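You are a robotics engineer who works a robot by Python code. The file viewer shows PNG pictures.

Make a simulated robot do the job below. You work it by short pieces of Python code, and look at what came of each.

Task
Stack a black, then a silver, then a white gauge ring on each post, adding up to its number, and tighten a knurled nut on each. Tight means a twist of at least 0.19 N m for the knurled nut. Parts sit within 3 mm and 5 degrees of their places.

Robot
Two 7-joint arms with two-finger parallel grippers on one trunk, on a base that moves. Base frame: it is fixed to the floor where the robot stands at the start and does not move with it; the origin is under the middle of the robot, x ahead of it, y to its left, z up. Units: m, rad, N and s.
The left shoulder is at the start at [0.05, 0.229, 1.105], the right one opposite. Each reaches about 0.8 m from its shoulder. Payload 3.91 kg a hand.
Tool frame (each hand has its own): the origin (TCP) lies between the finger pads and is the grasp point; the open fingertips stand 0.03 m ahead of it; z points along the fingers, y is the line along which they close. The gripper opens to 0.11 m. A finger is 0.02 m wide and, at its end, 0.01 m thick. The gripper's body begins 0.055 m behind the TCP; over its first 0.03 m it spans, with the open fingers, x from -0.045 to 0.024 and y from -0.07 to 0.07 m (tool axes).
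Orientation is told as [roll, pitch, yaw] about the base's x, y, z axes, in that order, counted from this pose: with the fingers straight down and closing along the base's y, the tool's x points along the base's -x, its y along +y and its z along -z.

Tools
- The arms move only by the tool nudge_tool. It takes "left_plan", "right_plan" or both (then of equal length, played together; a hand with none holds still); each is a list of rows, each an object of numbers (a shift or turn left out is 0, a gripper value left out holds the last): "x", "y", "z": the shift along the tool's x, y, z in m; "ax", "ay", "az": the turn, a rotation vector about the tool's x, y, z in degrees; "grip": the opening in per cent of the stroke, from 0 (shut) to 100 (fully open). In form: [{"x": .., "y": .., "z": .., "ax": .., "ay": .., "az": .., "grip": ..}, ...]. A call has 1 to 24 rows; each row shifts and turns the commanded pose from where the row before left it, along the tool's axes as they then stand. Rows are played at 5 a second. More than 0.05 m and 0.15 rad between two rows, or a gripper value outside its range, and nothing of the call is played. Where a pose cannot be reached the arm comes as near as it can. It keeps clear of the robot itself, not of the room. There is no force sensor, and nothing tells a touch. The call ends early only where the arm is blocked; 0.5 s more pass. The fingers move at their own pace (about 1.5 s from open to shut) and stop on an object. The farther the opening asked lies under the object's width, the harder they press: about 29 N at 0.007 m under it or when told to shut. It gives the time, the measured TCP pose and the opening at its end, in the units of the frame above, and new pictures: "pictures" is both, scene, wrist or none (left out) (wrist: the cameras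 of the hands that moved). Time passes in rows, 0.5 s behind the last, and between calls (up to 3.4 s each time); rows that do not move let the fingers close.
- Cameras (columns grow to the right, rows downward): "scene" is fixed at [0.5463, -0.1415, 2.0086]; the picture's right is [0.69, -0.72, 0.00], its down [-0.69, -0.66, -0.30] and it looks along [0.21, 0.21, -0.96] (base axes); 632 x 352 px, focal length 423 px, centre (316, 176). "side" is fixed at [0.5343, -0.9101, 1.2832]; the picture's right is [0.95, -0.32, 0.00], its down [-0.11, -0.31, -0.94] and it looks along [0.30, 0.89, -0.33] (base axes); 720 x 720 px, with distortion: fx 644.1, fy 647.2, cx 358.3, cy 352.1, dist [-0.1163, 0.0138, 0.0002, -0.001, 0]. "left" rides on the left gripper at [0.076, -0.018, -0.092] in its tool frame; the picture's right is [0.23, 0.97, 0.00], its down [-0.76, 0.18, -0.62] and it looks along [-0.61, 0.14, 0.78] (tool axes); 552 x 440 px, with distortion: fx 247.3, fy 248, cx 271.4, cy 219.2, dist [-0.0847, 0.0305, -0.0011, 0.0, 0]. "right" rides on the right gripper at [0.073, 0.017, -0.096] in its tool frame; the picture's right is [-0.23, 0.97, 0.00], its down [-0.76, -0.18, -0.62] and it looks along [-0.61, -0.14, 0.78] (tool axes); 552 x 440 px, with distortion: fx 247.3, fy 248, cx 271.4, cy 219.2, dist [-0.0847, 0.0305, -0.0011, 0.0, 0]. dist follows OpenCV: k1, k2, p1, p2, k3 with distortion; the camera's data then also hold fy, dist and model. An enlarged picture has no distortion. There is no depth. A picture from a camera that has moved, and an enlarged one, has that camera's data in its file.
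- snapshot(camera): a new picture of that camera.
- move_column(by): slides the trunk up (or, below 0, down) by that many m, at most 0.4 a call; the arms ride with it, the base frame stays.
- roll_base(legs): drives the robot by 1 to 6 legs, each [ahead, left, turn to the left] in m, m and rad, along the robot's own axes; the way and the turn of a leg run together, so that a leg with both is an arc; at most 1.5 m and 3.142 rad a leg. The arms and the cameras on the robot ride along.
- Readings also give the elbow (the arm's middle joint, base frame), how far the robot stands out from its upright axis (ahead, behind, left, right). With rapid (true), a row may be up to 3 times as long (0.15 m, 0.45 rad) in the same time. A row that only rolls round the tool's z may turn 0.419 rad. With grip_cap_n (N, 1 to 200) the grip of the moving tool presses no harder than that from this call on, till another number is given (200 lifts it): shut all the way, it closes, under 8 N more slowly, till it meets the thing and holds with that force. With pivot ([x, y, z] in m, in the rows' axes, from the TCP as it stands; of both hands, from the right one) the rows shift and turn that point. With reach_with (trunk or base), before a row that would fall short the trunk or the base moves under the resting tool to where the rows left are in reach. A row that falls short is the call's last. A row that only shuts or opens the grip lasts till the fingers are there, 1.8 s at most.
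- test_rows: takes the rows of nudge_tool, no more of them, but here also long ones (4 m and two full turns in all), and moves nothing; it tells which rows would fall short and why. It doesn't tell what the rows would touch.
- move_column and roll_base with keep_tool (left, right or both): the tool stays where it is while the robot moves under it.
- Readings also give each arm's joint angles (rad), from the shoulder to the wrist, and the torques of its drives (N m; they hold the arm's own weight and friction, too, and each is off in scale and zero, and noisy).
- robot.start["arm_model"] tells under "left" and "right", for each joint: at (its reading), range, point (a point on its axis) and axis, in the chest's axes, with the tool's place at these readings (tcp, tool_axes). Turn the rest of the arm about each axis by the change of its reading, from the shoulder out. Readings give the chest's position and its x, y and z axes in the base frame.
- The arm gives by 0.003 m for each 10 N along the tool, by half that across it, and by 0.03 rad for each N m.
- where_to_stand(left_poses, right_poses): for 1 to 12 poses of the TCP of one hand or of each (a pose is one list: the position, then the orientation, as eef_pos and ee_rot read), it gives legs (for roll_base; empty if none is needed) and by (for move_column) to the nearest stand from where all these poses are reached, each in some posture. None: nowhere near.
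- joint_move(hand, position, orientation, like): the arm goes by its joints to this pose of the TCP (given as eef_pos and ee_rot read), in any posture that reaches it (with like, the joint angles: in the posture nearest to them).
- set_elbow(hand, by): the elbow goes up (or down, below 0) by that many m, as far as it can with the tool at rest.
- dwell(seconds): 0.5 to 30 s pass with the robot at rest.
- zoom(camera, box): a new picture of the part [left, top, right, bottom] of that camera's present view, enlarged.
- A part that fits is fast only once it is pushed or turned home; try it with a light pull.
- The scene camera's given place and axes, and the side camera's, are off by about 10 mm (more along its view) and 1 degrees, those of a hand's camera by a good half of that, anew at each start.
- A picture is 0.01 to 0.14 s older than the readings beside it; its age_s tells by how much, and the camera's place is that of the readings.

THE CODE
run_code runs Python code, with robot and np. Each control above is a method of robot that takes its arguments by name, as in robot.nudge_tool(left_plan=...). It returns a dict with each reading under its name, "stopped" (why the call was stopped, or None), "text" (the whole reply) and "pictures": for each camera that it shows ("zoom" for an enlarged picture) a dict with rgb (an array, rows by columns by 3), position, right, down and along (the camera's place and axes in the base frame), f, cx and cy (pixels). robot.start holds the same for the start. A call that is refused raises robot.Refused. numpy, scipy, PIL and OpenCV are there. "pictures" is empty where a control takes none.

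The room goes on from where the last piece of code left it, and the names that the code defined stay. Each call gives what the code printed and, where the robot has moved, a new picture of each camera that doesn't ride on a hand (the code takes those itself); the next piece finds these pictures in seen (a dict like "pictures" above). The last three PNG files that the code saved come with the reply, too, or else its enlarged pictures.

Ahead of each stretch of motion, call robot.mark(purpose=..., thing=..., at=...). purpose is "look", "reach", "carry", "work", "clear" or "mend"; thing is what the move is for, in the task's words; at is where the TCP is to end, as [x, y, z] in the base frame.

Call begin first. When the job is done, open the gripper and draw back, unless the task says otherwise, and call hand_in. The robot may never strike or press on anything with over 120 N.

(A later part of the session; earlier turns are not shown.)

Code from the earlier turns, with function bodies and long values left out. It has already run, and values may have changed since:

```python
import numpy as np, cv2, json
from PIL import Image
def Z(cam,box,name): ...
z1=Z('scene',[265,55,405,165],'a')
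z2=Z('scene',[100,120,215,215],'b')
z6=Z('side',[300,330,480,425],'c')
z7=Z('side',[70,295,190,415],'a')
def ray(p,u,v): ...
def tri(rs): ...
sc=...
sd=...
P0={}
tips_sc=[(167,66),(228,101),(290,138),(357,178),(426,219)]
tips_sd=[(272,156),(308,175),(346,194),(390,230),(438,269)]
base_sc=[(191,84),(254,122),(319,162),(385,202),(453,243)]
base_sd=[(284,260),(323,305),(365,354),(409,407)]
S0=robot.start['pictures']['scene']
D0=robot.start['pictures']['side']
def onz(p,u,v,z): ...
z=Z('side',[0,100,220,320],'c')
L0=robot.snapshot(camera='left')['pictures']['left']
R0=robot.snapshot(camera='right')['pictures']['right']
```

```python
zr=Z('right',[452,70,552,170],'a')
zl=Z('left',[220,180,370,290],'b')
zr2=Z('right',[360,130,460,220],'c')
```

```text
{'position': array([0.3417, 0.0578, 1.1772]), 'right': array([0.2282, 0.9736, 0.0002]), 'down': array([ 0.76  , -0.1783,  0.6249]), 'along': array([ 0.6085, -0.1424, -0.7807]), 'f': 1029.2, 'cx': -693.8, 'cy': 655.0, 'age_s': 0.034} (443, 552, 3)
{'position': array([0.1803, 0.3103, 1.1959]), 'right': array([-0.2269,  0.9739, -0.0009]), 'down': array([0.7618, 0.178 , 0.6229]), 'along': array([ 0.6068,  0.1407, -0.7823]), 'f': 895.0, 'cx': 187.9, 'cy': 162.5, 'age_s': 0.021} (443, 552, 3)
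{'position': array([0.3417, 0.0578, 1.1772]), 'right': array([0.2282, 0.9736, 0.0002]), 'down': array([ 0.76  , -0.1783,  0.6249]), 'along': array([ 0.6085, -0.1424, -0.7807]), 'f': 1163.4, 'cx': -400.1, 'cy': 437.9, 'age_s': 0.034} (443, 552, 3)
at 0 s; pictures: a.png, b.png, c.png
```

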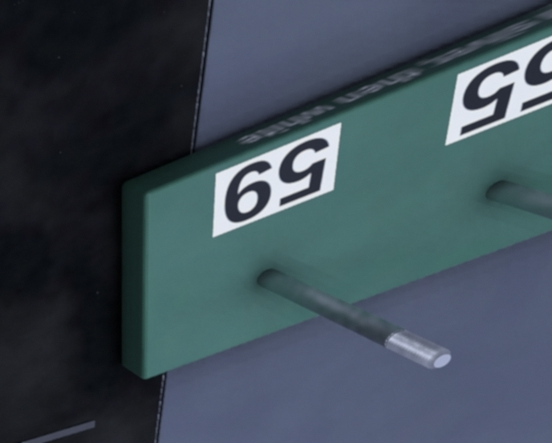

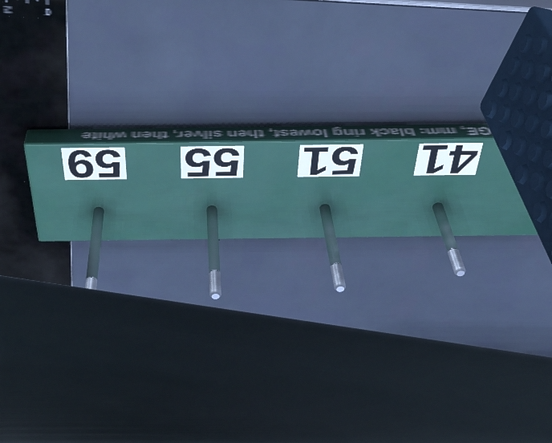

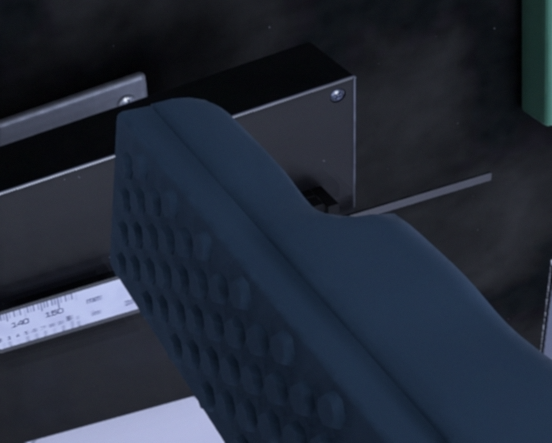

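```python
from scipy.spatial.transform import Rotation as Rot
from scipy.optimize import least_squares
def norm_uv(p,u,v):
    if 'dist' in p:
        K=np.array([[p['f'],0,p['cx']],[0,p['fy'],p['cy']],[0,0,1.]])
        q=cv2.undistortPointsIter(np.array([[[u,v]]],float),K,np.array(p['dist'],float),None,None,(3,100,1e-10))[0,0]
        return q
    return np.array([(u-p['cx'])/p['f'],(v-p['cy'])/p['f']])
def camR(p):
    R=np.array([p['right'],p['down'],p['along']]).T
    U,_,V=np.linalg.svd(R);return U@V
cams={'scene':S0,'side':D0,'left':L0,'right':R0}
obs=[]
def add(c,p,name,u,v,s=1.0): obs.append((c,name,norm_uv(p,u,v),s/p['f']))
for k in sc: add('scene',z1,k,*sc[k]); add('side',z6,k,*sd[k],1.5)
for i in range(5):
    add('scene',z2,'T%d'%i,*tips_sc[i],1.5); add('side',z7,'T%d'%i,*tips_sd[i],1.5); add('scene',z2,'Bs%d'%i,*base_sc[i],2)
for i in range(4): add('side',z7,'Bs%d'%i,*base_sd[i],2)
for n,uv in dict(T3=(215,296),T2=(339,288),T1=(460,272),Bs4=(98,209),Bs3=(212,208),Bs2=(325,207),Bs1=(438,205)).items(): add('left',zl,n,*uv,1.5)
for n,uv in dict(T4=(443,360),Bs4=(267,278),Bs3=(496,192)).items(): add('right',zr,n,*uv,2)
# mat corners and others
add('scene',S0,'m1',516/3,682/3,.7);add('scene',S0,'m2',910/3,979/3,.7)
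add('side',D0,'m1',80,396,1);add('side',D0,'m2',116,524,1)
add('left',L0,'m1',476/2,342/2,.7);add('right',R0,'m1',959/2,76/2,.7);add('right',R0,'m2',353/2,320/2,.7)
add('scene',S0,'c1',50/3,332/3,.7);add('side',D0,'c1',57,312,1);add('left',L0,'c1',1102/2,379/2,1)
add('scene',S0,'gb',1104/3,1054/3,1.5);add('side',D0,'gb',183,562,1);add('right',R0,'gb',220/2,448/2,.7)
add('scene',S0,'rb',665/3,352/3,.7);add('side',D0,'rb',233,331,1);add('right',R0,'rb',1041/2,468/2,.7)
add('scene',S0,'y1',958/3,758/3,.7);add('side',D0,'y1',231,444,1);add('right',R0,'y1',516/2,475/2,.7)
add('scene',S0,'sr',1152/3,785/3,.7);add('side',D0,'sr',326,488,1);add('right',R0,'sr',421/2,554/2,.7)
names=sorted(set(o[1] for o in obs));cn=list(cams)
def init(n):
    rs=[]
    for c,nn,q,s in obs:
        if nn==n:
            d=camR(cams[c])@np.r_[q,1];rs.append((cams[c]['position'],d/np.linalg.norm(d)))
    return tri(rs)[0]
x0=np.r_[np.zeros(24),np.concatenate([init(n) for n in names])]
def res(x):
    r=[];X=dict(zip(names,x[24:].reshape(-1,3)))
    C={c:(cams[c]['position']+x[6*i:6*i+3],Rot.from_rotvec(x[6*i+3:6*i+6]).as_matrix()@camR(cams[c])) for i,c in enumerate(cn)}
    for c,n,q,s in obs:
        v=C[c][1].T@(X[n]-C[c][0]);r+=list((v[:2]/v[2]-q)/s)
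    for i,c in enumerate(cn):
        k=1 if i<2 else .5
        r+=list(x[6*i:6*i+3]/(.008*k))+list(x[6*i+3:6*i+6]/(.013*k))
    zz=np.array([X[k][2]-int(k[1:])/1000 for k in sc if k[0]!='N']);r+=list((zz-zz.mean())/.0005)
    for i in range(5): r+=list((X['T%d'%i]-X['Bs%d'%i])[:2]/.0005)+[(X['Bs%d'%i][2]-X['Bs0'][2])/.0005]
    r+=[(X['m1'][2]-X['m2'][2])/.001,(X['m1'][2]-X['c1'][2])/.002,(X['m1'][2]-zz.mean()+.003)/.002]
    return np.array(r)
s=least_squares(res,x0,loss='soft_l1');print(s.cost);print(s.x[:24].reshape(4,6))
P1=dict(zip(names,s.x[24:].reshape(-1,3)))
for n in names: print(n,P1[n])
CAMFIX={c:(cams[c]['position']+s.x[6*i:6*i+3],Rot.from_rotvec(s.x[6*i+3:6*i+6]).as_matrix()@camR(cams[c])) for i,c in enumerate(cn)}
```

```text
19.27359041008856
[[ 0.0021  0.008  -0.0169 -0.0056  0.014   0.0043]
 [ 0.0037 -0.0037  0.007  -0.0115 -0.0039 -0.0081]
 [ 0.0022  0.0041  0.0001  0.0119 -0.0033 -0.0036]
 [-0.0056 -0.0067  0.0004 -0.0112  0.0043  0.0043]]
B10 [1.0503 0.1742 0.8101]
B11 [0.9982 0.171  0.8112]
B13 [1.0512 0.1167 0.8131]
B14 [1.0077 0.2297 0.8142]
B16 [0.913  0.3137 0.8162]
Bs0 [0.4676 0.5963 0.8132]
Bs1 [0.4824 0.5342 0.8132]
Bs2 [0.4973 0.4708 0.8132]
Bs3 [0.5122 0.4078 0.8132]
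Bs4 [0.5272 0.3448 0.8131]
N1 [1.0117 0.3253 0.8117]
N2 [1.0215 0.2825 0.8117]
N3 [0.9402 0.3566 0.813 ]
N4 [1.0702 0.0771 0.8139]
N5 [0.9733 0.0578 0.8136]
S10 [0.938  0.2115 0.81  ]
S15 [0.9599 0.1121 0.815 ]
S20 [0.9823 0.3646 0.8202]
S25 [1.0071 0.1267 0.825 ]
S30 [0.9251 0.2703 0.83  ]
T0 [0.4677 0.5962 0.8566]
T1 [0.4826 0.5341 0.8657]
T2 [0.4974 0.4706 0.876 ]
T3 [0.5123 0.4077 0.8803]
T4 [0.5272 0.3449 0.8844]
W10 [0.9656 0.3168 0.8099]
W11 [0.95   0.1659 0.811 ]
W16 [0.9748 0.2743 0.816 ]
W17 [1.0113 0.0732 0.817 ]
W20 [0.9019 0.365  0.8201]
c1 [0.3008 0.9309 0.7957]
gb [ 0.5468 -0.3106  0.8374]
m1 [0.4006 0.3062 0.7958]
m2 [ 0.4723 -0.1499  0.7957]
rb [0.7188 0.428  0.8554]
sr [ 0.7458 -0.1905  0.8232]
y1 [ 0.6398 -0.0486  0.835 ]
at 0 s; pictures: none, as the robot has not moved
```

```python
za=Z('scene',[270,20,500,200],'a')
zb=Z('side',[250,100,530,380],'b')
zc=Z('side',[430,120,720,410],'c')
```

```text
{'position': array([ 0.5463, -0.1415,  2.0086]), 'right': array([ 0.6942, -0.7198,  0.    ]), 'down': array([-0.6875, -0.6631, -0.2959]), 'along': array([ 0.213 ,  0.2054, -0.9552]), 'f': 827.2, 'cx': 181.1, 'cy': 305.1, 'age_s': 0.033} (352, 632, 3)
{'position': array([ 0.5343, -0.9101,  1.2832]), 'right': array([ 0.9475, -0.3199,  0.    ]), 'down': array([-0.1061, -0.3141, -0.9434]), 'along': array([ 0.3018,  0.8939, -0.3316]), 'f': 1614.4, 'cx': 277.0, 'cy': 648.1, 'age_s': 0.037} (720, 720, 3)
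{'position': array([ 0.5343, -0.9101,  1.2832]), 'right': array([ 0.9475, -0.3199,  0.    ]), 'down': array([-0.1061, -0.3141, -0.9434]), 'along': array([ 0.3018,  0.8939, -0.3316]), 'f': 1488.7, 'cx': -166.4, 'cy': 573.5, 'age_s': 0.037} (720, 720, 3)
at 0 s; pictures: a.png, b.png, c.png
```

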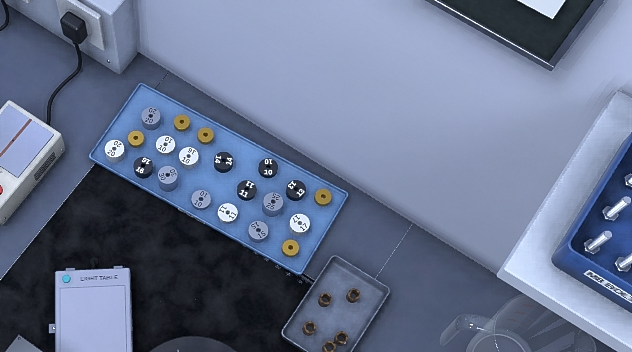

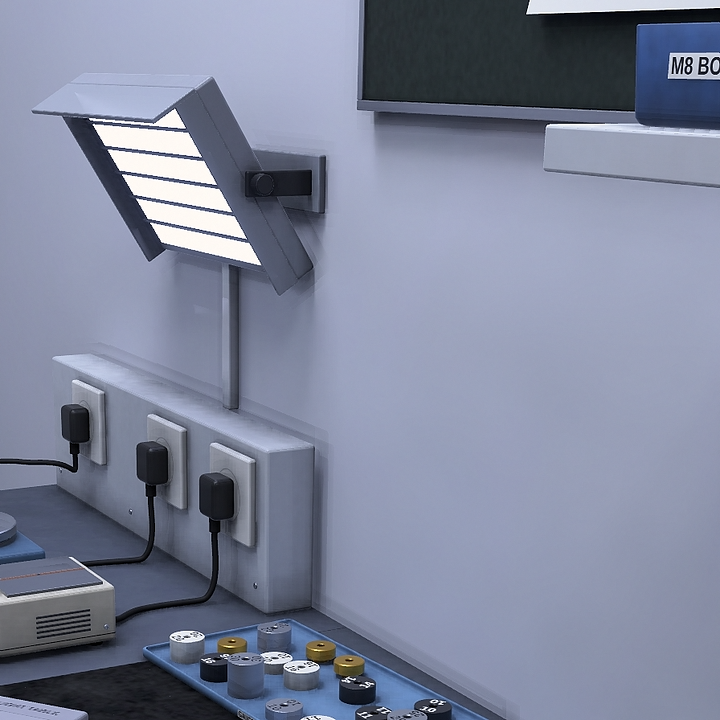

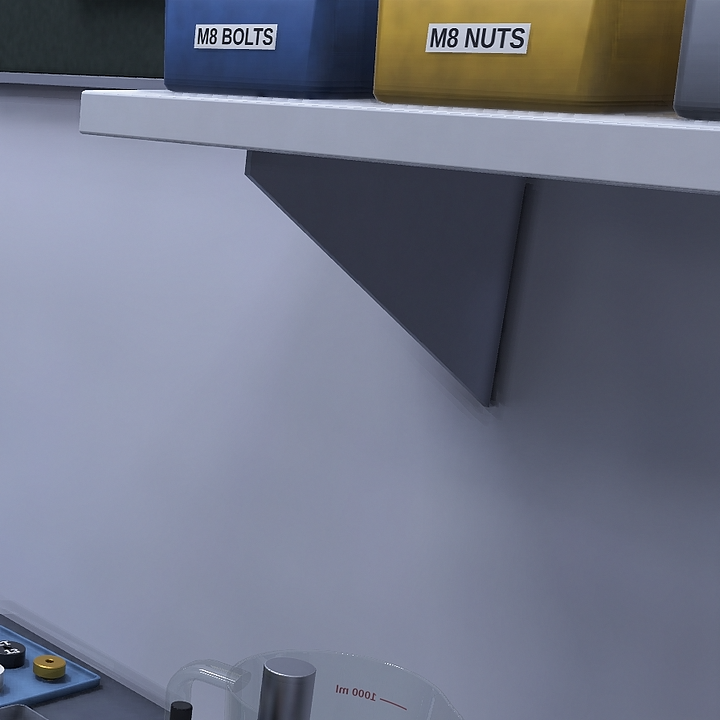

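```python
def fray(c,p,u,v):
    d=CAMFIX[c][1]@np.r_[norm_uv(p,u,v),1];return CAMFIX[c][0],d/np.linalg.norm(d)
def fz(c,p,u,v,z):
    o,d=fray(c,p,u,v);return o+d*(z-o[2])/d[2]
th=np.radians(8.95);U=np.array([np.cos(th),np.sin(th),0]);V=np.array([-np.sin(th),np.cos(th),0])
def uv(x): return np.array([x@U,x@V,x[2]])
def fu(c,p,u,v,uu):
    o,d=fray(c,p,u,v);return o+d*(uu-o@U)/(d@U)
for q in [(140,55),(167,70),(412,222),(497,275)]: print('wall',uv(fz('scene',za,*q,.797)))
print('wall side',uv(fz('side',zb,313,607,.797)),uv(fz('side',zb,480,708,.797)))
print('trunking',uv(tri([fray('scene',za,120,72),fray('side',zb,268,614)])[0]),uv(fz('side',zb,268,614,.797)),uv(fu('side',zb,313,445,1.125)))
print('shelf corner',[ (uv(x),e) for x,e in [tri([fray('scene',za,499,273),fray('side',zb,546,125)])]])
print('bracket',uv(fu('side',zc,492,405,1.125)),'lamp mount',uv(fu('side',zb,325,212,1.125)),'board',uv(fu('side',zb,358,110,1.11)))
for k in sc: print(k,uv(P1[k]))
for k in ['T0','T4']: print(k,uv(P1[k]))
for q in [(138,83),(349,193),(303,276),(90,157)]: print('tray',uv(fz('scene',za,*q,.806)))
AM=robot.start['arm_model']
def fk(hand,q,full=False):
    m=AM[hand];R=np.eye(3);t=np.zeros(3);pts=[]
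    for i in range(7):
        a=np.array(m['axis'][i]);a=a/np.linalg.norm(a);p=np.array(m['point'][i])
        pts.append(R@p+t)
        Ri=Rot.from_rotvec(a*(q[i]-m['at'][i])).as_matrix()
        t=t+R@(p-Ri@p);R=R@Ri
    T=np.array(m['tool_axes']).T
    out=(R@np.array(m['tcp'])+t,R@T)
    return out+(pts,) if full else out
for q4 in [0.035,.2,.4,.6,1,2,2.3,2.5]:
    q=np.array(AM['right']['at']);q[3]=q4;pts=fk('right',q,True)[2];print(q4,np.linalg.norm(pts[5]-pts[1]))
# gripper body corners in tool frame (plane z=-0.055)
def toolray(hand,p,u,v):
    c={'right':([.073,.017,-.096],[-.2282,.9736,0],[-.76,-.1783,-.6249],[-.6085,-.1424,.7807])}[hand]
    R=np.array(c[1:]).T;return np.array(c[0]),R@np.r_[norm_uv(p,u,v),1]
for q in [(163/2,615/2),(1005/2,510/2)]:
    o,d=toolray('right',R0,*q);print(o+d*(-.055-o[2])/d[2])
```

```text
wall [1.1174 0.296  0.797 ]
wall [1.12  0.243 0.797]
wall [ 1.12   -0.2234  0.797 ]
wall [ 1.1197 -0.3731  0.797 ]
wall side [1.1189 0.3004 0.797 ] [1.1133 0.0118 0.797 ]
trunking [1.0727 0.3048 0.7958] [1.0703 0.3013 0.797 ] [1.125  0.316  0.9523]
shelf corner [(array([ 0.893 , -0.3151,  1.2613]), [np.float64(0.003407960420387828), np.float64(0.003407960420388093)])]
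bracket [ 1.125  -0.4212  1.0909] lamp mount [1.125  0.3007 1.1662] board [1.11   0.2224 1.2544]
S20 [1.027  0.2073 0.8202]
N1 [1.05   0.164  0.8117]
N2 [1.053  0.1201 0.8117]
N3 [0.9842 0.206  0.813 ]
W20 [0.9477 0.2203 0.8201]
W10 [1.0032 0.1627 0.8099]
W16 [1.0056 0.1193 0.816 ]
B16 [0.9507 0.1678 0.8162]
S30 [0.9559 0.1231 0.83  ]
B14 [1.0312 0.0701 0.8142]
S10 [0.9594 0.063  0.81  ]
W11 [0.9642 0.0161 0.811 ]
B11 [1.0127 0.0137 0.8112]
B10 [1.0647 0.0087 0.8101]
S25 [ 1.0145 -0.0315  0.825 ]
B13 [ 1.0565 -0.0482  0.8131]
N4 [ 1.0692 -0.0903  0.8139]
W17 [ 1.0103 -0.085   0.817 ]
S15 [ 0.9656 -0.0386  0.815 ]
N5 [ 0.9705 -0.0943  0.8136]
T0 [0.5548 0.5162 0.8566]
T4 [0.5744 0.2587 0.8844]
tray [1.0689 0.2641 0.806 ]
tray [ 1.101  -0.1185  0.806 ]
tray [ 0.9456 -0.134   0.806 ]
tray [0.9185 0.2483 0.806 ]
0.035 0.6105230226108689
0.2 0.6108724664766291
0.4 0.6057284008269644
0.6 0.5945337704864756
1 0.5545000191385936
2 0.36338549688221294
2.3 0.28589733855426486
2.5 0.23057687508047867
[ 0.0197 -0.0577 -0.055 ]
[ 0.016   0.0645 -0.055 ]
at 0 s; pictures: none, as the robot has not moved
```

```python
for q in [(268,440),(260,365),(220,290),(207,130)]:
    for yy in (0.02,0.06):
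        o,d=fray('side',z,*q);x=o+d*(yy-o[1])/d[1];print(q,x-np.array(robot.start['right_eef_pos']))
RB=np.diag([-1.,1,-1])
def Rrpy(r): return Rot.from_euler('xyz',r).as_matrix()@RB
def Rz(a): return Rot.from_euler('z',a).as_matrix()
lim=np.array(AM['right']['range'])
def ik(p,R,q0,chest,Rc,ez=None):
    pl=Rc.T@(p-chest);Rl=Rc.T@R
    def f(q):
        t,M,pts=fk('right',q,True)
        r=list((t-pl)*100)+list(Rot.from_matrix(M@Rl.T).as_rotvec()*20)+list((q-q0)*.02)
        if ez is not None: r.append((pts[3][2]-ez)*3)
        return r
    s=least_squares(f,np.clip(q0,lim[:,0]+1e-3,lim[:,1]-1e-3),bounds=(lim[:,0],lim[:,1]))
    t,M,pts=fk('right',s.x,True)
    return s.x,np.linalg.norm(t-pl),chest+Rc@pts[3]
q0=np.array(AM['right']['at'])
for hd in (70,80,90):
    Rc=Rz(np.radians(hd));sh=Rc@np.array([.05,-.229,0])
    b=0.268*U+(-0.01-sh@V)*V;chest=b+[0,0,1.105]
    print('heading',hd,b,uv(b+sh))
    q=q0
    for k,tilt,yaw in [('S20',0,9),('N1',0,9),('B10',10,9),('N4',10,9),('W17',0,9),('N5',0,9),('W20',0,9),('T4',0,50),('T0',0,50)]:
        R=Rrpy([0,-np.radians(tilt),np.radians(yaw)]);tip=P1[k].copy();tip[2]=.803 if k[0]!='T' else .85
        q,e,el=ik(tip-R[:,2]*.03,R,q,chest,Rc,0.04);print(k,q,round(e,4),el)
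```

```text
(268, 440) [ 0.0427 -0.0216  0.0659]
(268, 440) [0.0392 0.0184 0.0598]
(260, 365) [ 0.0438 -0.0216  0.0983]
(260, 365) [0.0404 0.0184 0.0936]
(220, 290) [ 0.0324 -0.0216  0.1302]
(220, 290) [0.0285 0.0184 0.1269]
(207, 130) [ 0.0365 -0.0216  0.1948]
(207, 130) [0.0328 0.0184 0.1943]
heading 70 [0.2559 0.0981 0.    ] [ 0.4926 -0.01    0.    ]
S20 [ 1.7836  0.9163 -2.5656  0.7449 -0.8243  1.1601 -2.4787] 0.0 [0.7802 0.1695 1.1303]
N1 [ 1.7574  0.9732 -2.5656  0.6654 -0.7984  1.1863 -2.5976] 0.0 [0.7859 0.1535 1.1225]
B10 [ 2.2153  1.5343 -2.5656  1.0996 -1.4935  1.1273 -2.5117] 0.0 [ 0.7884 -0.0129  1.1049]
N4 [ 0.2429  1.7341 -0.907   1.0269 -1.1125  0.9527 -2.805 ] 0.0 [ 0.7792 -0.0354  1.1417]
W17 [ 0.6235  1.7763 -1.2098  1.1774 -1.1614  1.1233 -2.7353] 0.0 [ 0.7699 -0.0576  1.1456]
N5 [ 1.035   1.8895 -1.5392  1.4012 -1.3086  1.1332 -2.6211] 0.0 [ 0.7478 -0.0989  1.1454]
W20 [ 1.9306  1.1031 -2.4223  1.2594 -1.2292  1.1324 -2.0667] 0.0 [0.7929 0.1124 1.1442]
T4 [ 1.795   0.8719 -1.9532  2.3103 -1.605   1.3197 -1.3774] 0.0 [0.7717 0.187  1.1452]
T0 [ 1.7246  0.1426 -1.9617  1.1677 -1.2768  1.2992 -1.8381] 0.0 [0.6173 0.3464 1.1448]
heading 80 [0.2621 0.0586 0.    ] [ 0.5008 -0.01    0.    ]
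S20 [ 1.8708  1.1339 -2.5656  0.8218 -0.9457  1.1649 -2.4119] 0.0 [0.7926 0.1576 1.1306]
N1 [ 1.8615  1.1969 -2.5656  0.7544 -0.9343  1.187  -2.5269] 0.0 [0.7979 0.1397 1.1242]
B10 [ 0.5809  1.7607 -1.1745  1.1557 -1.2684  0.9763 -2.51  ] 0.0 [ 0.7967 -0.0009  1.1429]
N4 [ 0.9526  1.866  -1.6211  1.0859 -1.1444  0.9429 -2.7702] 0.0 [ 0.7839 -0.0421  1.1453]
W17 [ 1.0981  1.9364 -1.6724  1.229  -1.2024  1.1273 -2.7026] 0.0 [ 0.7739 -0.0653  1.1451]
N5 [ 1.2353  2.0721 -1.7414  1.4447 -1.334   1.1358 -2.5965] 0.0 [ 0.7515 -0.1044  1.1451]
W20 [ 2.1035  1.294  -2.5656  1.3029 -1.2889  1.1557 -2.0241] 0.0 [0.8027 0.1059 1.1389]
T4 [ 1.8468  1.0172 -2.0171  2.3187 -1.6072  1.3196 -1.3442] 0.0 [0.7768 0.1952 1.1453]
T0 [ 1.7303  0.3029 -1.9855  1.1737 -1.2794  1.2993 -1.8192] 0.0 [0.622  0.3492 1.1449]
heading 90 [0.2684 0.0182 0.    ] [ 0.502 -0.01   0.   ]
S20 [ 1.9729  1.3419 -2.5656  0.8319 -1.0737  1.2055 -2.3769] 0.0 [0.7968 0.1492 1.1212]
N1 [ 1.9874  1.4087 -2.5656  0.7658 -1.0838  1.2306 -2.4894] 0.0 [0.8016 0.1306 1.1142]
B10 [ 1.0363  1.8944 -1.6492  1.1634 -1.2659  0.9719 -2.5064] 0.0 [ 0.7976 -0.0011  1.1442]
N4 [ 1.1795  2.0246 -1.8553  1.0939 -1.156   0.9451 -2.7635] 0.0 [ 0.7844 -0.0436  1.145 ]
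W17 [ 1.2443  2.1017 -1.8301  1.2361 -1.2078  1.1279 -2.6982] 0.0 [ 0.7745 -0.0663  1.1451]
N5 [ 1.3142  2.2427 -1.8337  1.4507 -1.3374  1.1362 -2.5932] 0.0 [ 0.752  -0.1051  1.1451]
W20 [ 2.2791  1.5555 -2.5656  1.3086 -1.4847  1.2972 -1.9917] 0.0 [0.8072 0.091  1.1024]
T4 [ 1.9556  1.1792 -2.139   2.3198 -1.6075  1.3196 -1.3395] 0.0 [0.7775 0.1964 1.1452]
T0 [ 1.7421  0.4732 -2.0162  1.1744 -1.2794  1.2992 -1.8166] 0.0 [0.6226 0.3497 1.1449]
at 0 s; pictures: none, as the robot has not moved
```

```python
import time,collections
t0=time.time();best=collections.defaultdict(list)
for vv in (-0.25,-0.1,0.05,0.2,0.35):
    for uu in (0.82,0.88,0.94,1.0,1.03,1.06):
        p=uu*U+vv*V+[0,0,.9]
        r=robot.where_to_stand(right_poses=[list(p)+[0,0,0]])
        if r['legs']:
            l=np.array(r['legs']);b=l[0,:2];h=round(np.degrees(l[:,2].sum()))
            best[h].append((round(b@U[:2],3),tuple(b)))
for h in best: print(h,sorted(set(best[h]))[::-1][:5])
print(time.time()-t0)
print(robot.test_rows(right_plan=[dict(x=-0.05),dict(y=-0.6),dict(x=-0.3)]))
```

```text
15 [(np.float64(0.296), (np.float64(0.3), np.float64(0.0))), (np.float64(0.292), (np.float64(0.225), np.float64(0.45))), (np.float64(0.269), (np.float64(0.225), np.float64(0.3)))]
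60 [(np.float64(0.234), (np.float64(0.225), np.float64(0.075))), (np.float64(0.23), (np.float64(0.15), np.float64(0.525))), (np.float64(0.222), (np.float64(0.225), np.float64(0.0))), (np.float64(0.207), (np.float64(0.15), np.float64(0.375)))]
90 [(np.float64(0.281), (np.float64(0.225), np.float64(0.375))), (np.float64(0.25), (np.float64(0.3), np.float64(-0.3))), (np.float64(0.246), (np.float64(0.225), np.float64(0.15))), (np.float64(0.222), (np.float64(0.225), np.float64(0.0)))]
30 [(np.float64(0.269), (np.float64(0.225), np.float64(0.3))), (np.float64(0.257), (np.float64(0.225), np.float64(0.225)))]
9.663544654846191
{'stopped': None, 'text': 'right hand would fall short: row 2, 3 (row 2: joint 6, 7 at its end (1 is at the shoulder); short by 0.07 m and 0.0 rad; no clear posture reaches the last pose from here; it does with the base 0.3 m ahead and 0.0 to the left; with reach_with the robot looks for a place from which the rows are in reach)', 'right hand would fall short': 'row 2, 3 (row 2: joint 6, 7 at its end (1 is at the shoulder); short by 0.07 m and 0.0 rad; no clear posture reaches the last pose from here; it does with the base 0.3 m ahead and 0.0 to the left; with reach_with the robot looks for a place from which the rows are in reach)', 'pictures': {}}
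at 0 s; pictures: scene, side
```

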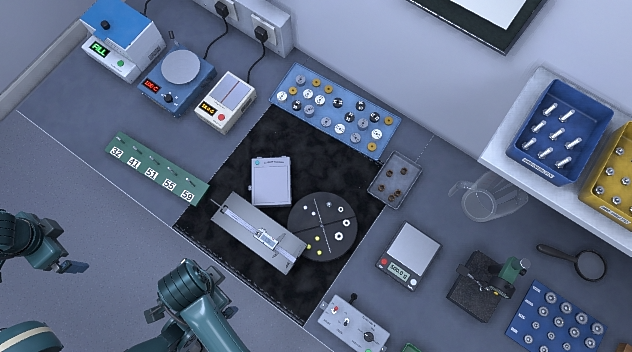

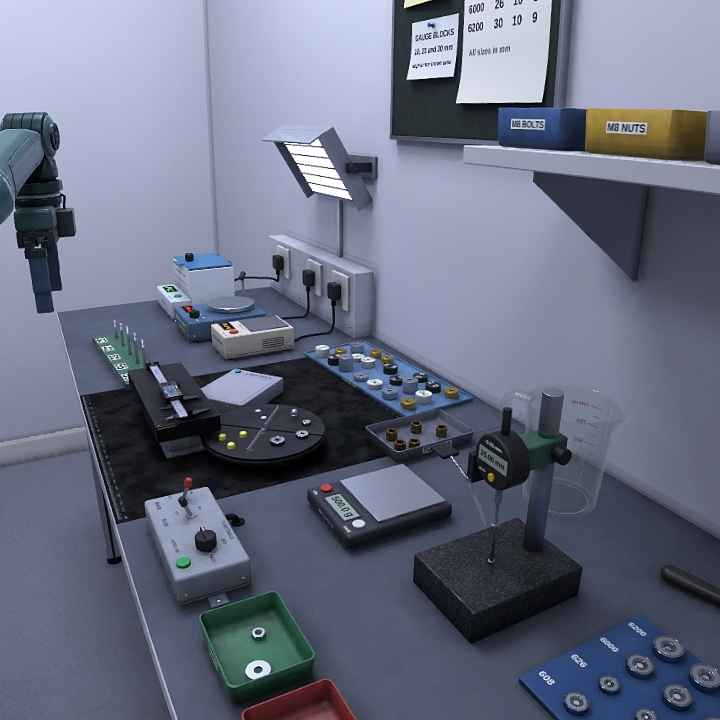

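```python
def rows_from(p0,R0,poses):
    rows=[];p,R=p0,R0
    for ps in poses:
        d=R.T@(ps[0]-p);w=np.degrees(Rot.from_matrix(R.T@ps[1]).as_rotvec())
        r=dict(x=float(d[0]),y=float(d[1]),z=float(d[2]),ax=float(w[0]),ay=float(w[1]),az=float(w[2]))
        if len(ps)>2 and ps[2] is not None: r['grip']=float(ps[2])
        rows.append(r);p,R=ps[0],ps[1]
    return rows
def TR(yaw,tilt=0): return Rrpy([0,-np.radians(tilt),np.radians(yaw)])
def at(k,z): 
    p=P1[k].copy();p[2]=z;return p
pc=np.array(robot.start['right_eef_pos']);Rc0=Rrpy([0,0,0])
for hd in (70,80,90):
    Rc=Rz(np.radians(hd));sh=Rc@np.array([.05,-.229,0])
    b=0.272*U+(-0.01-sh@V)*V
    for k,t,yaw in [('N4','T4',9),('N1','T0',9),('N5','T4',30),('S20','T2',30),('B10','T3',9)]:
        ps=[(at(k,.93),TR(yaw)),(at(k,.833),TR(yaw)),(at(k,.93),TR(yaw)),(at(t,.96),TR(60)),(at(t,.845),TR(60)),(at(t,.96),TR(60)),(at(k,.93),TR(yaw)),(at(k,.833),TR(yaw))]
        print(hd,k,robot.test_rows(right_plan=rows_from(b+Rc@pc,Rc@Rc0,ps))['text'])
```

```text
70 N4 every row is in reach
70 N1 every row is in reach
70 N5 every row is in reach
70 S20 every row is in reach
70 B10 every row is in reach
80 N4 every row is in reach
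80 N1 every row is in reach
80 N5 every row is in reach
80 S20 every row is in reach
80 B10 every row is in reach
90 N4 every row is in reach
90 N1 every row is in reach
90 N5 right hand would fall short: row 1 (row 1: joint 4 at its end (1 is at the shoulder); short by 0.46 m and 0.576 rad; another posture of the arm reaches the last pose; with reach_with the robot looks for a place from which the rows are in reach)
90 S20 every row is in reach
90 B10 every row is in reach
at 0 s; pictures: scene, side
```

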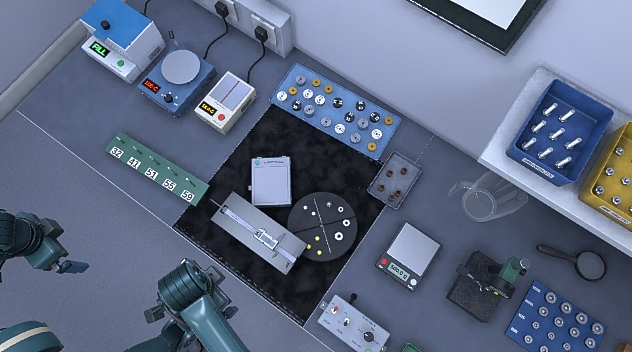

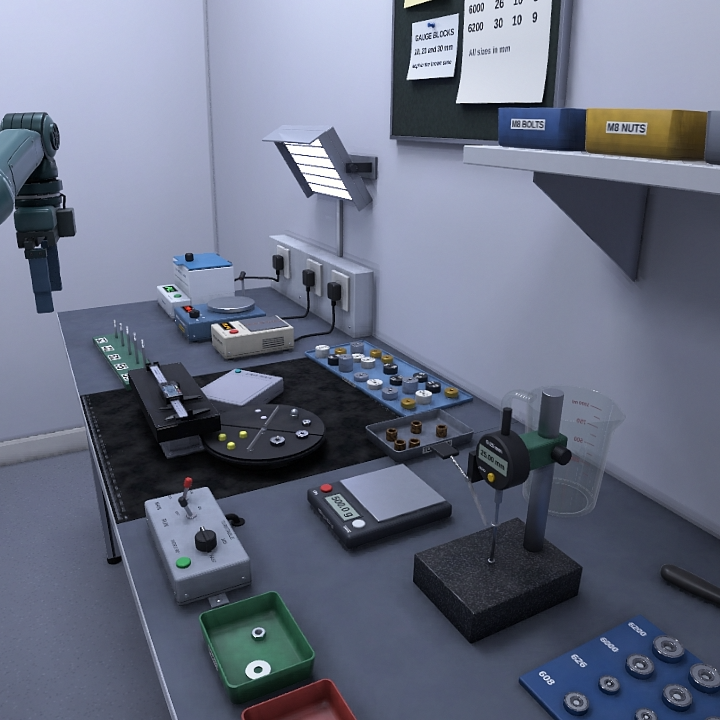

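```python
ok=True
for p in ([-1.0,0.3,1.1],[-0.9,0.7,1.1],[-1.1,-0.1,1.1]):
    r=robot.where_to_stand(right_poses=[p+[0,0,0]]);print(p,r['legs']);ok&=r['legs'] is not None
HD=np.radians(80);sh=Rz(HD)@np.array([.05,-.229,0]);BST=0.272*U+(-0.01-sh@V)*V;print(BST)
def show(r,h='right'):
    print('t',r['time_s'],'stopped',r['stopped'],'pos',r[h+'_eef_pos'],'rot',r[h+'_ee_rot'],'w',r[h+'_gripper_width'])
    print('  q',r[h+'_joint angles'],'tau',r[h+'_joint torques'],'elbow',r[h+'_elbow'],'chest',r['chest position'],r['robot x, y, heading'])
if ok:
    D=np.array([0.17,0.045,0]);v=Rz(-HD/2)@D*(HD/2)/np.sin(HD/2)
    robot.mark(purpose='reach',thing='black gauge ring',at=[float(x) for x in BST+Rz(HD)@pc])
    r=robot.roll_base(legs=[[float(v[0]),float(v[1]),float(HD)]]);show(r);print(r['text'])
```

```text
[-1.0, 0.3, 1.1] [[-0.6, 0.525, 0.0]]
[-0.9, 0.7, 1.1] [[-0.6, 0.825, 0.0]]
[-1.1, -0.1, 1.1] [[-0.675, 0.075, 0.0]]
[0.266  0.0592 0.    ]
t 3.9 stopped None pos [0.1966, 0.4616, 1.083] rot [-0.001, -0.002, 1.408] w 0.1101
  q [1.826, 0.096, -1.346, 1.447, -1.342, 1.843, -1.73] tau [12.84, 0.25, 5.99, -0.36, -0.07, -0.19, 0.27] elbow [0.4625, 0.3533, 1.1866] chest [0.1705, 0.0456, 1.1039] [0.1708, 0.0451, 1.41]
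time_s: 3.9
left_eef_pos: [-0.1128, 0.3513, 1.1035]
left_ee_rot: [-0.001, 0.0, 1.41]
left_gripper_width: 0.1101
left_joint angles: [0.372, 2.053, 0.162, 2.262, -0.864, 1.676, -2.466]
left_joint torques: [3.07, 10.36, 6.55, -5.26, 0.01, 0.09, -0.26]
left_elbow: [-0.3225, 0.1416, 1.2516]
right_eef_pos: [0.1966, 0.4616, 1.083]
right_ee_rot: [-0.001, -0.002, 1.408]
right_gripper_width: 0.1101
right_joint angles: [1.826, 0.096, -1.346, 1.447, -1.342, 1.843, -1.73]
right_joint torques: [12.84, 0.25, 5.99, -0.36, -0.07, -0.19, 0.27]
right_elbow: [0.4625, 0.3533, 1.1866]
trunk travel left (down, up): [-0.325, 0.178]
robot x, y, heading: [0.1708, 0.0451, 1.41]
stands out: [0.46, 0.295, 0.577, 0.3]
chest position: [0.1705, 0.0456, 1.1039]
chest axes: [[0.1603, 0.9871, -0.0002], [-0.9871, 0.1603, -0.0001], [-0.0001, 0.0002, 1.0]]
at 4 s; pictures: scene, side
```

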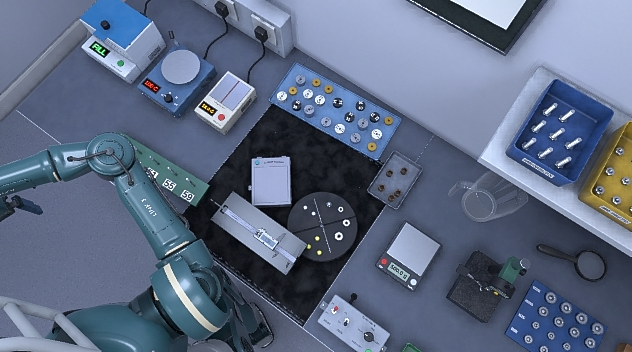

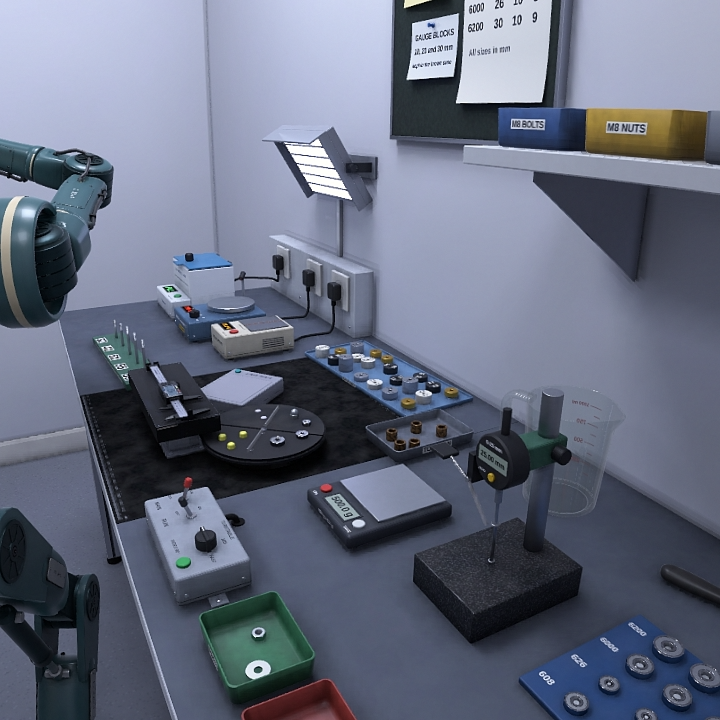

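```python
za=Z('scene',[60,200,330,352],'a')
zb=Z('side',[0,420,300,720],'b')
R1=robot.snapshot(camera='right')['pictures']['right'];Image.fromarray(R1['rgb']).resize((1104,880),Image.LANCZOS).save('c.png')
for q in [(15,510),(65,570),(97,580),(97,700)]:
    o,d=fray('side',seen['side'],*q)
    for yy in (-0.25,-0.1,0.05,0.2): print(q,yy,uv(o+d*(yy-o[1])/d[1]))
```

```text
{'position': array([ 0.5463, -0.1415,  2.0086]), 'right': array([ 0.6942, -0.7198,  0.    ]), 'down': array([-0.6875, -0.6631, -0.2959]), 'along': array([ 0.213 ,  0.2054, -0.9552]), 'f': 979.6, 'cx': 596.2, 'cy': -55.6, 'age_s': 0.049} (352, 632, 3)
{'position': array([ 0.5343, -0.9101,  1.2832]), 'right': array([ 0.9475, -0.3199,  0.    ]), 'down': array([-0.1061, -0.3141, -0.9434]), 'along': array([ 0.3018,  0.8939, -0.3316]), 'f': 1407.9, 'cx': 847.5, 'cy': -147.7, 'age_s': 0.02} (720, 720, 3)
(15, 510) -0.25 [ 0.3327 -0.3055  0.8977]
(15, 510) -0.1 [ 0.3199 -0.1516  0.809 ]
(15, 510) 0.05 [0.3071 0.0023 0.7203]
(15, 510) 0.2 [0.2943 0.1561 0.6316]
(65, 570) -0.25 [ 0.3704 -0.3114  0.8095]
(65, 570) -0.1 [ 0.3661 -0.1589  0.7008]
(65, 570) 0.05 [ 0.3619 -0.0064  0.5922]
(65, 570) 0.2 [0.3576 0.1461 0.4835]
(97, 580) -0.25 [ 0.4027 -0.3165  0.788 ]
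(97, 580) -0.1 [ 0.4057 -0.1651  0.6744]
(97, 580) 0.05 [ 0.4088 -0.0138  0.5609]
(97, 580) 0.2 [0.4118 0.1376 0.4474]
(97, 700) -0.25 [ 0.3728 -0.3118  0.5994]
(97, 700) -0.1 [ 0.369  -0.1593  0.4433]
(97, 700) 0.05 [ 0.3653 -0.0069  0.2872]
(97, 700) 0.2 [0.3615 0.1455 0.131 ]
at 4 s; pictures: a.png, b.png, c.png
```

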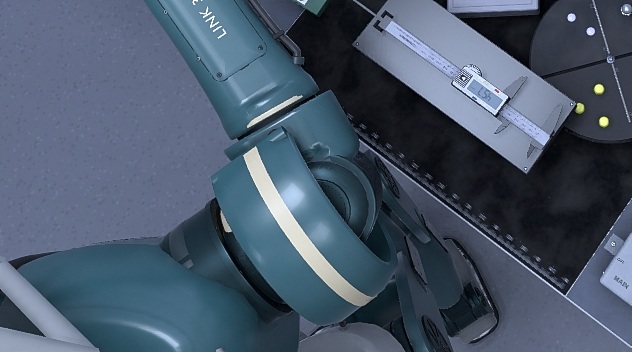

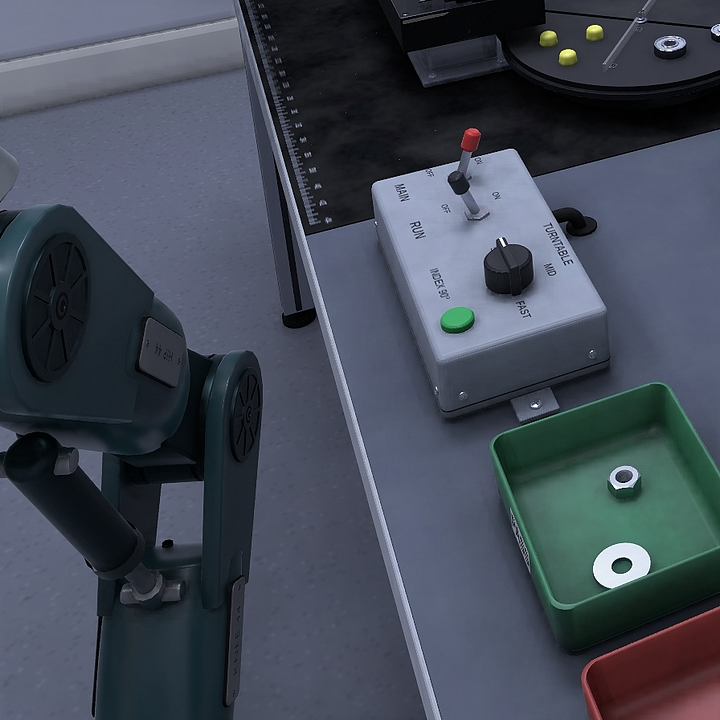

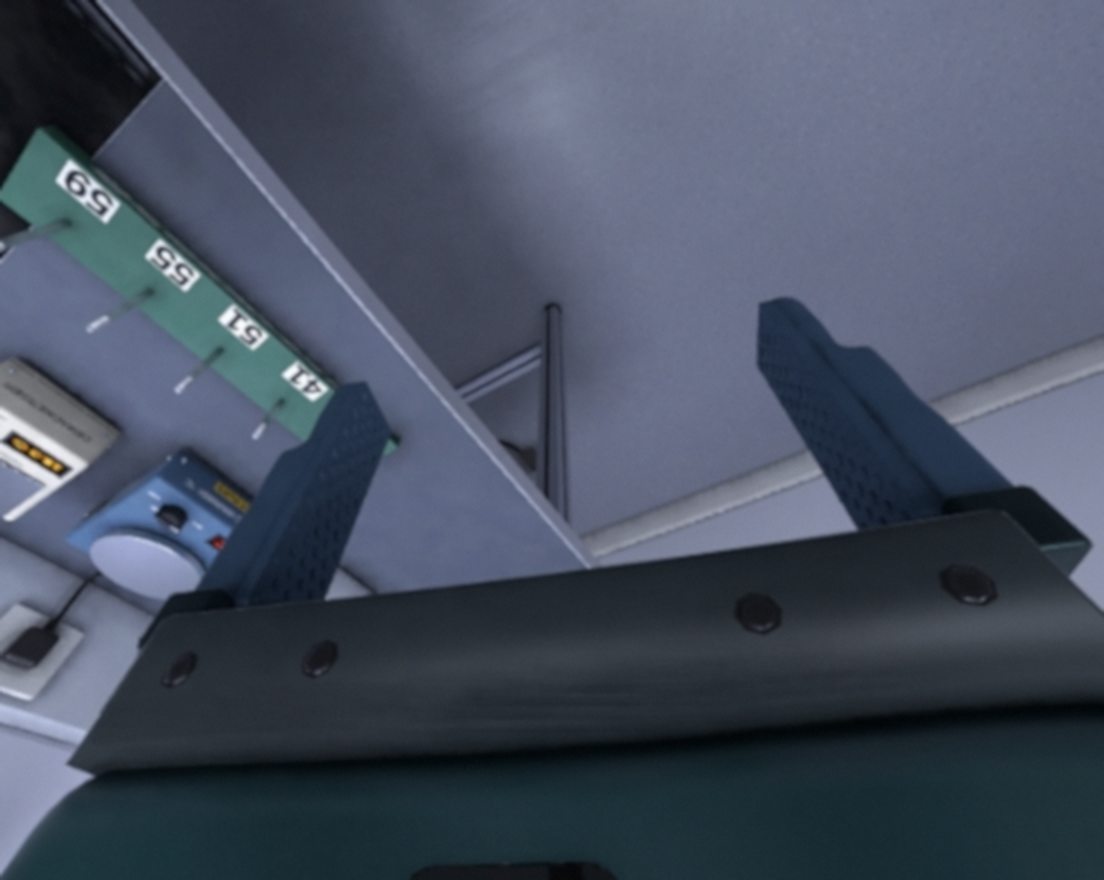

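```python
for n,a,b in [('hip',(431,329),(62,303)),('knee',(386,177),(247,405))]:
    x,e=tri([fray('scene',za,*a),fray('side',zb,*b)]);print(n,uv(x),e,Rz(-1.41)@(x-[.1708,.0451,0]))
Rb=Rz(1.41)
for q in [(65,207),(110,245),(155,295),(185,335),(250,355)]:
    o,d=fray('side',zb,*q);o2=Rb.T@(o-[.1708,.0451,0]);d2=Rb.T@d
    print(q,[uv(o+d*(yy-o2[1])/d2[1]) for yy in (-.11,-.125)])
zr3=Z('right',[0,50,150,230],'a')
```

```text
hip [ 0.3069 -0.1121  0.7217] [np.float64(0.00303183852861292), np.float64(0.0030318385286128907)] [-0.0827 -0.1652  0.7217]
knee [0.3972 0.1038 0.4364] [np.float64(0.0013583284392461267), np.float64(0.0013583284392460779)] [ 0.1505 -0.1837  0.4364]
(65, 207) [array([0.3026, 0.0518, 0.6945]), array([0.3058, 0.0134, 0.7165])]
(110, 245) [array([0.3221, 0.1113, 0.6177]), array([0.3246, 0.0707, 0.6425])]
(155, 295) [array([0.3436, 0.1768, 0.5185]), array([0.3453, 0.1338, 0.547 ])]
(185, 335) [array([0.3593, 0.2245, 0.4369]), array([0.3604, 0.1798, 0.4685])]
(250, 355) [array([0.4118, 0.3847, 0.2773]), array([0.411 , 0.334 , 0.3148])]
{'position': array([0.1672, 0.3924, 1.1774]), 'right': array([-0.9244,  0.3816,  0.0009]), 'down': array([0.2987, 0.7222, 0.6238]), 'along': array([ 0.2374,  0.5769, -0.7815]), 'f': 575.6, 'cx': 696.6, 'cy': 415.3, 'age_s': 0.05} (443, 552, 3)
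at 4 s; pictures: a.png
```

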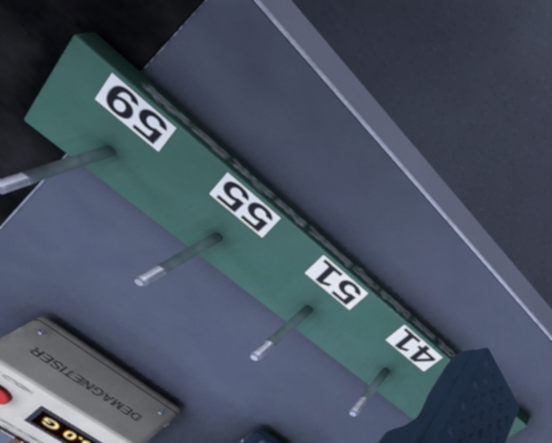

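```python
sh=Rz(1.41)@np.array([.05,-.229,0]);BST=0.266*U+(-0.01-sh@V)*V
d=Rz(-1.41)@(BST-[.1708,.0451,0]);print(BST,d)
r=robot.roll_base(legs=[[float(d[0]),float(d[1]),0.0]]);show(r);print(r['right_eef_pos'])
zr4=Z('right',[0,50,200,250],'a')
zb=Z('side',[0,420,300,720],'b')
R2=robot.snapshot(camera='right')['pictures']['right'];Image.fromarray(R2['rgb']).resize((1104,880),Image.LANCZOS).save('c.png')
```

```text
[0.2606 0.0551 0.    ] [ 0.0242 -0.087   0.    ]
t 8.3 stopped stopped in leg 1: the robot was blocked (the scanner: something stands in the base's way); the commanded pose is now the measured one pos [0.2733, 0.4707, 1.0833] rot [-0.001, -0.002, 1.408] w 0.1101
  q [1.826, 0.098, -1.344, 1.447, -1.342, 1.843, -1.73] tau [13.26, -0.22, 5.82, -0.56, -0.07, -0.15, 0.27] elbow [0.5408, 0.36, 1.1869] chest [0.2479, 0.0554, 1.1057] [0.2485, 0.0592, 1.408]
[0.2733, 0.4707, 1.0833]
{'position': array([0.245 , 0.4019, 1.177 ]), 'right': array([-0.9248,  0.3804, -0.0006]), 'down': array([0.2967, 0.7223, 0.6248]), 'along': array([ 0.2381,  0.5776, -0.7808]), 'f': 518.9, 'cx': 627.9, 'cy': 373.4, 'age_s': 0.048} (443, 552, 3)
{'position': array([ 0.5343, -0.9101,  1.2832]), 'right': array([ 0.9475, -0.3199,  0.    ]), 'down': array([-0.1061, -0.3141, -0.9434]), 'along': array([ 0.3018,  0.8939, -0.3316]), 'f': 1407.9, 'cx': 847.5, 'cy': -147.7, 'age_s': 0.018} (720, 720, 3)
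at 8 s; pictures: scene, side, a.png, b.png, c.png
```

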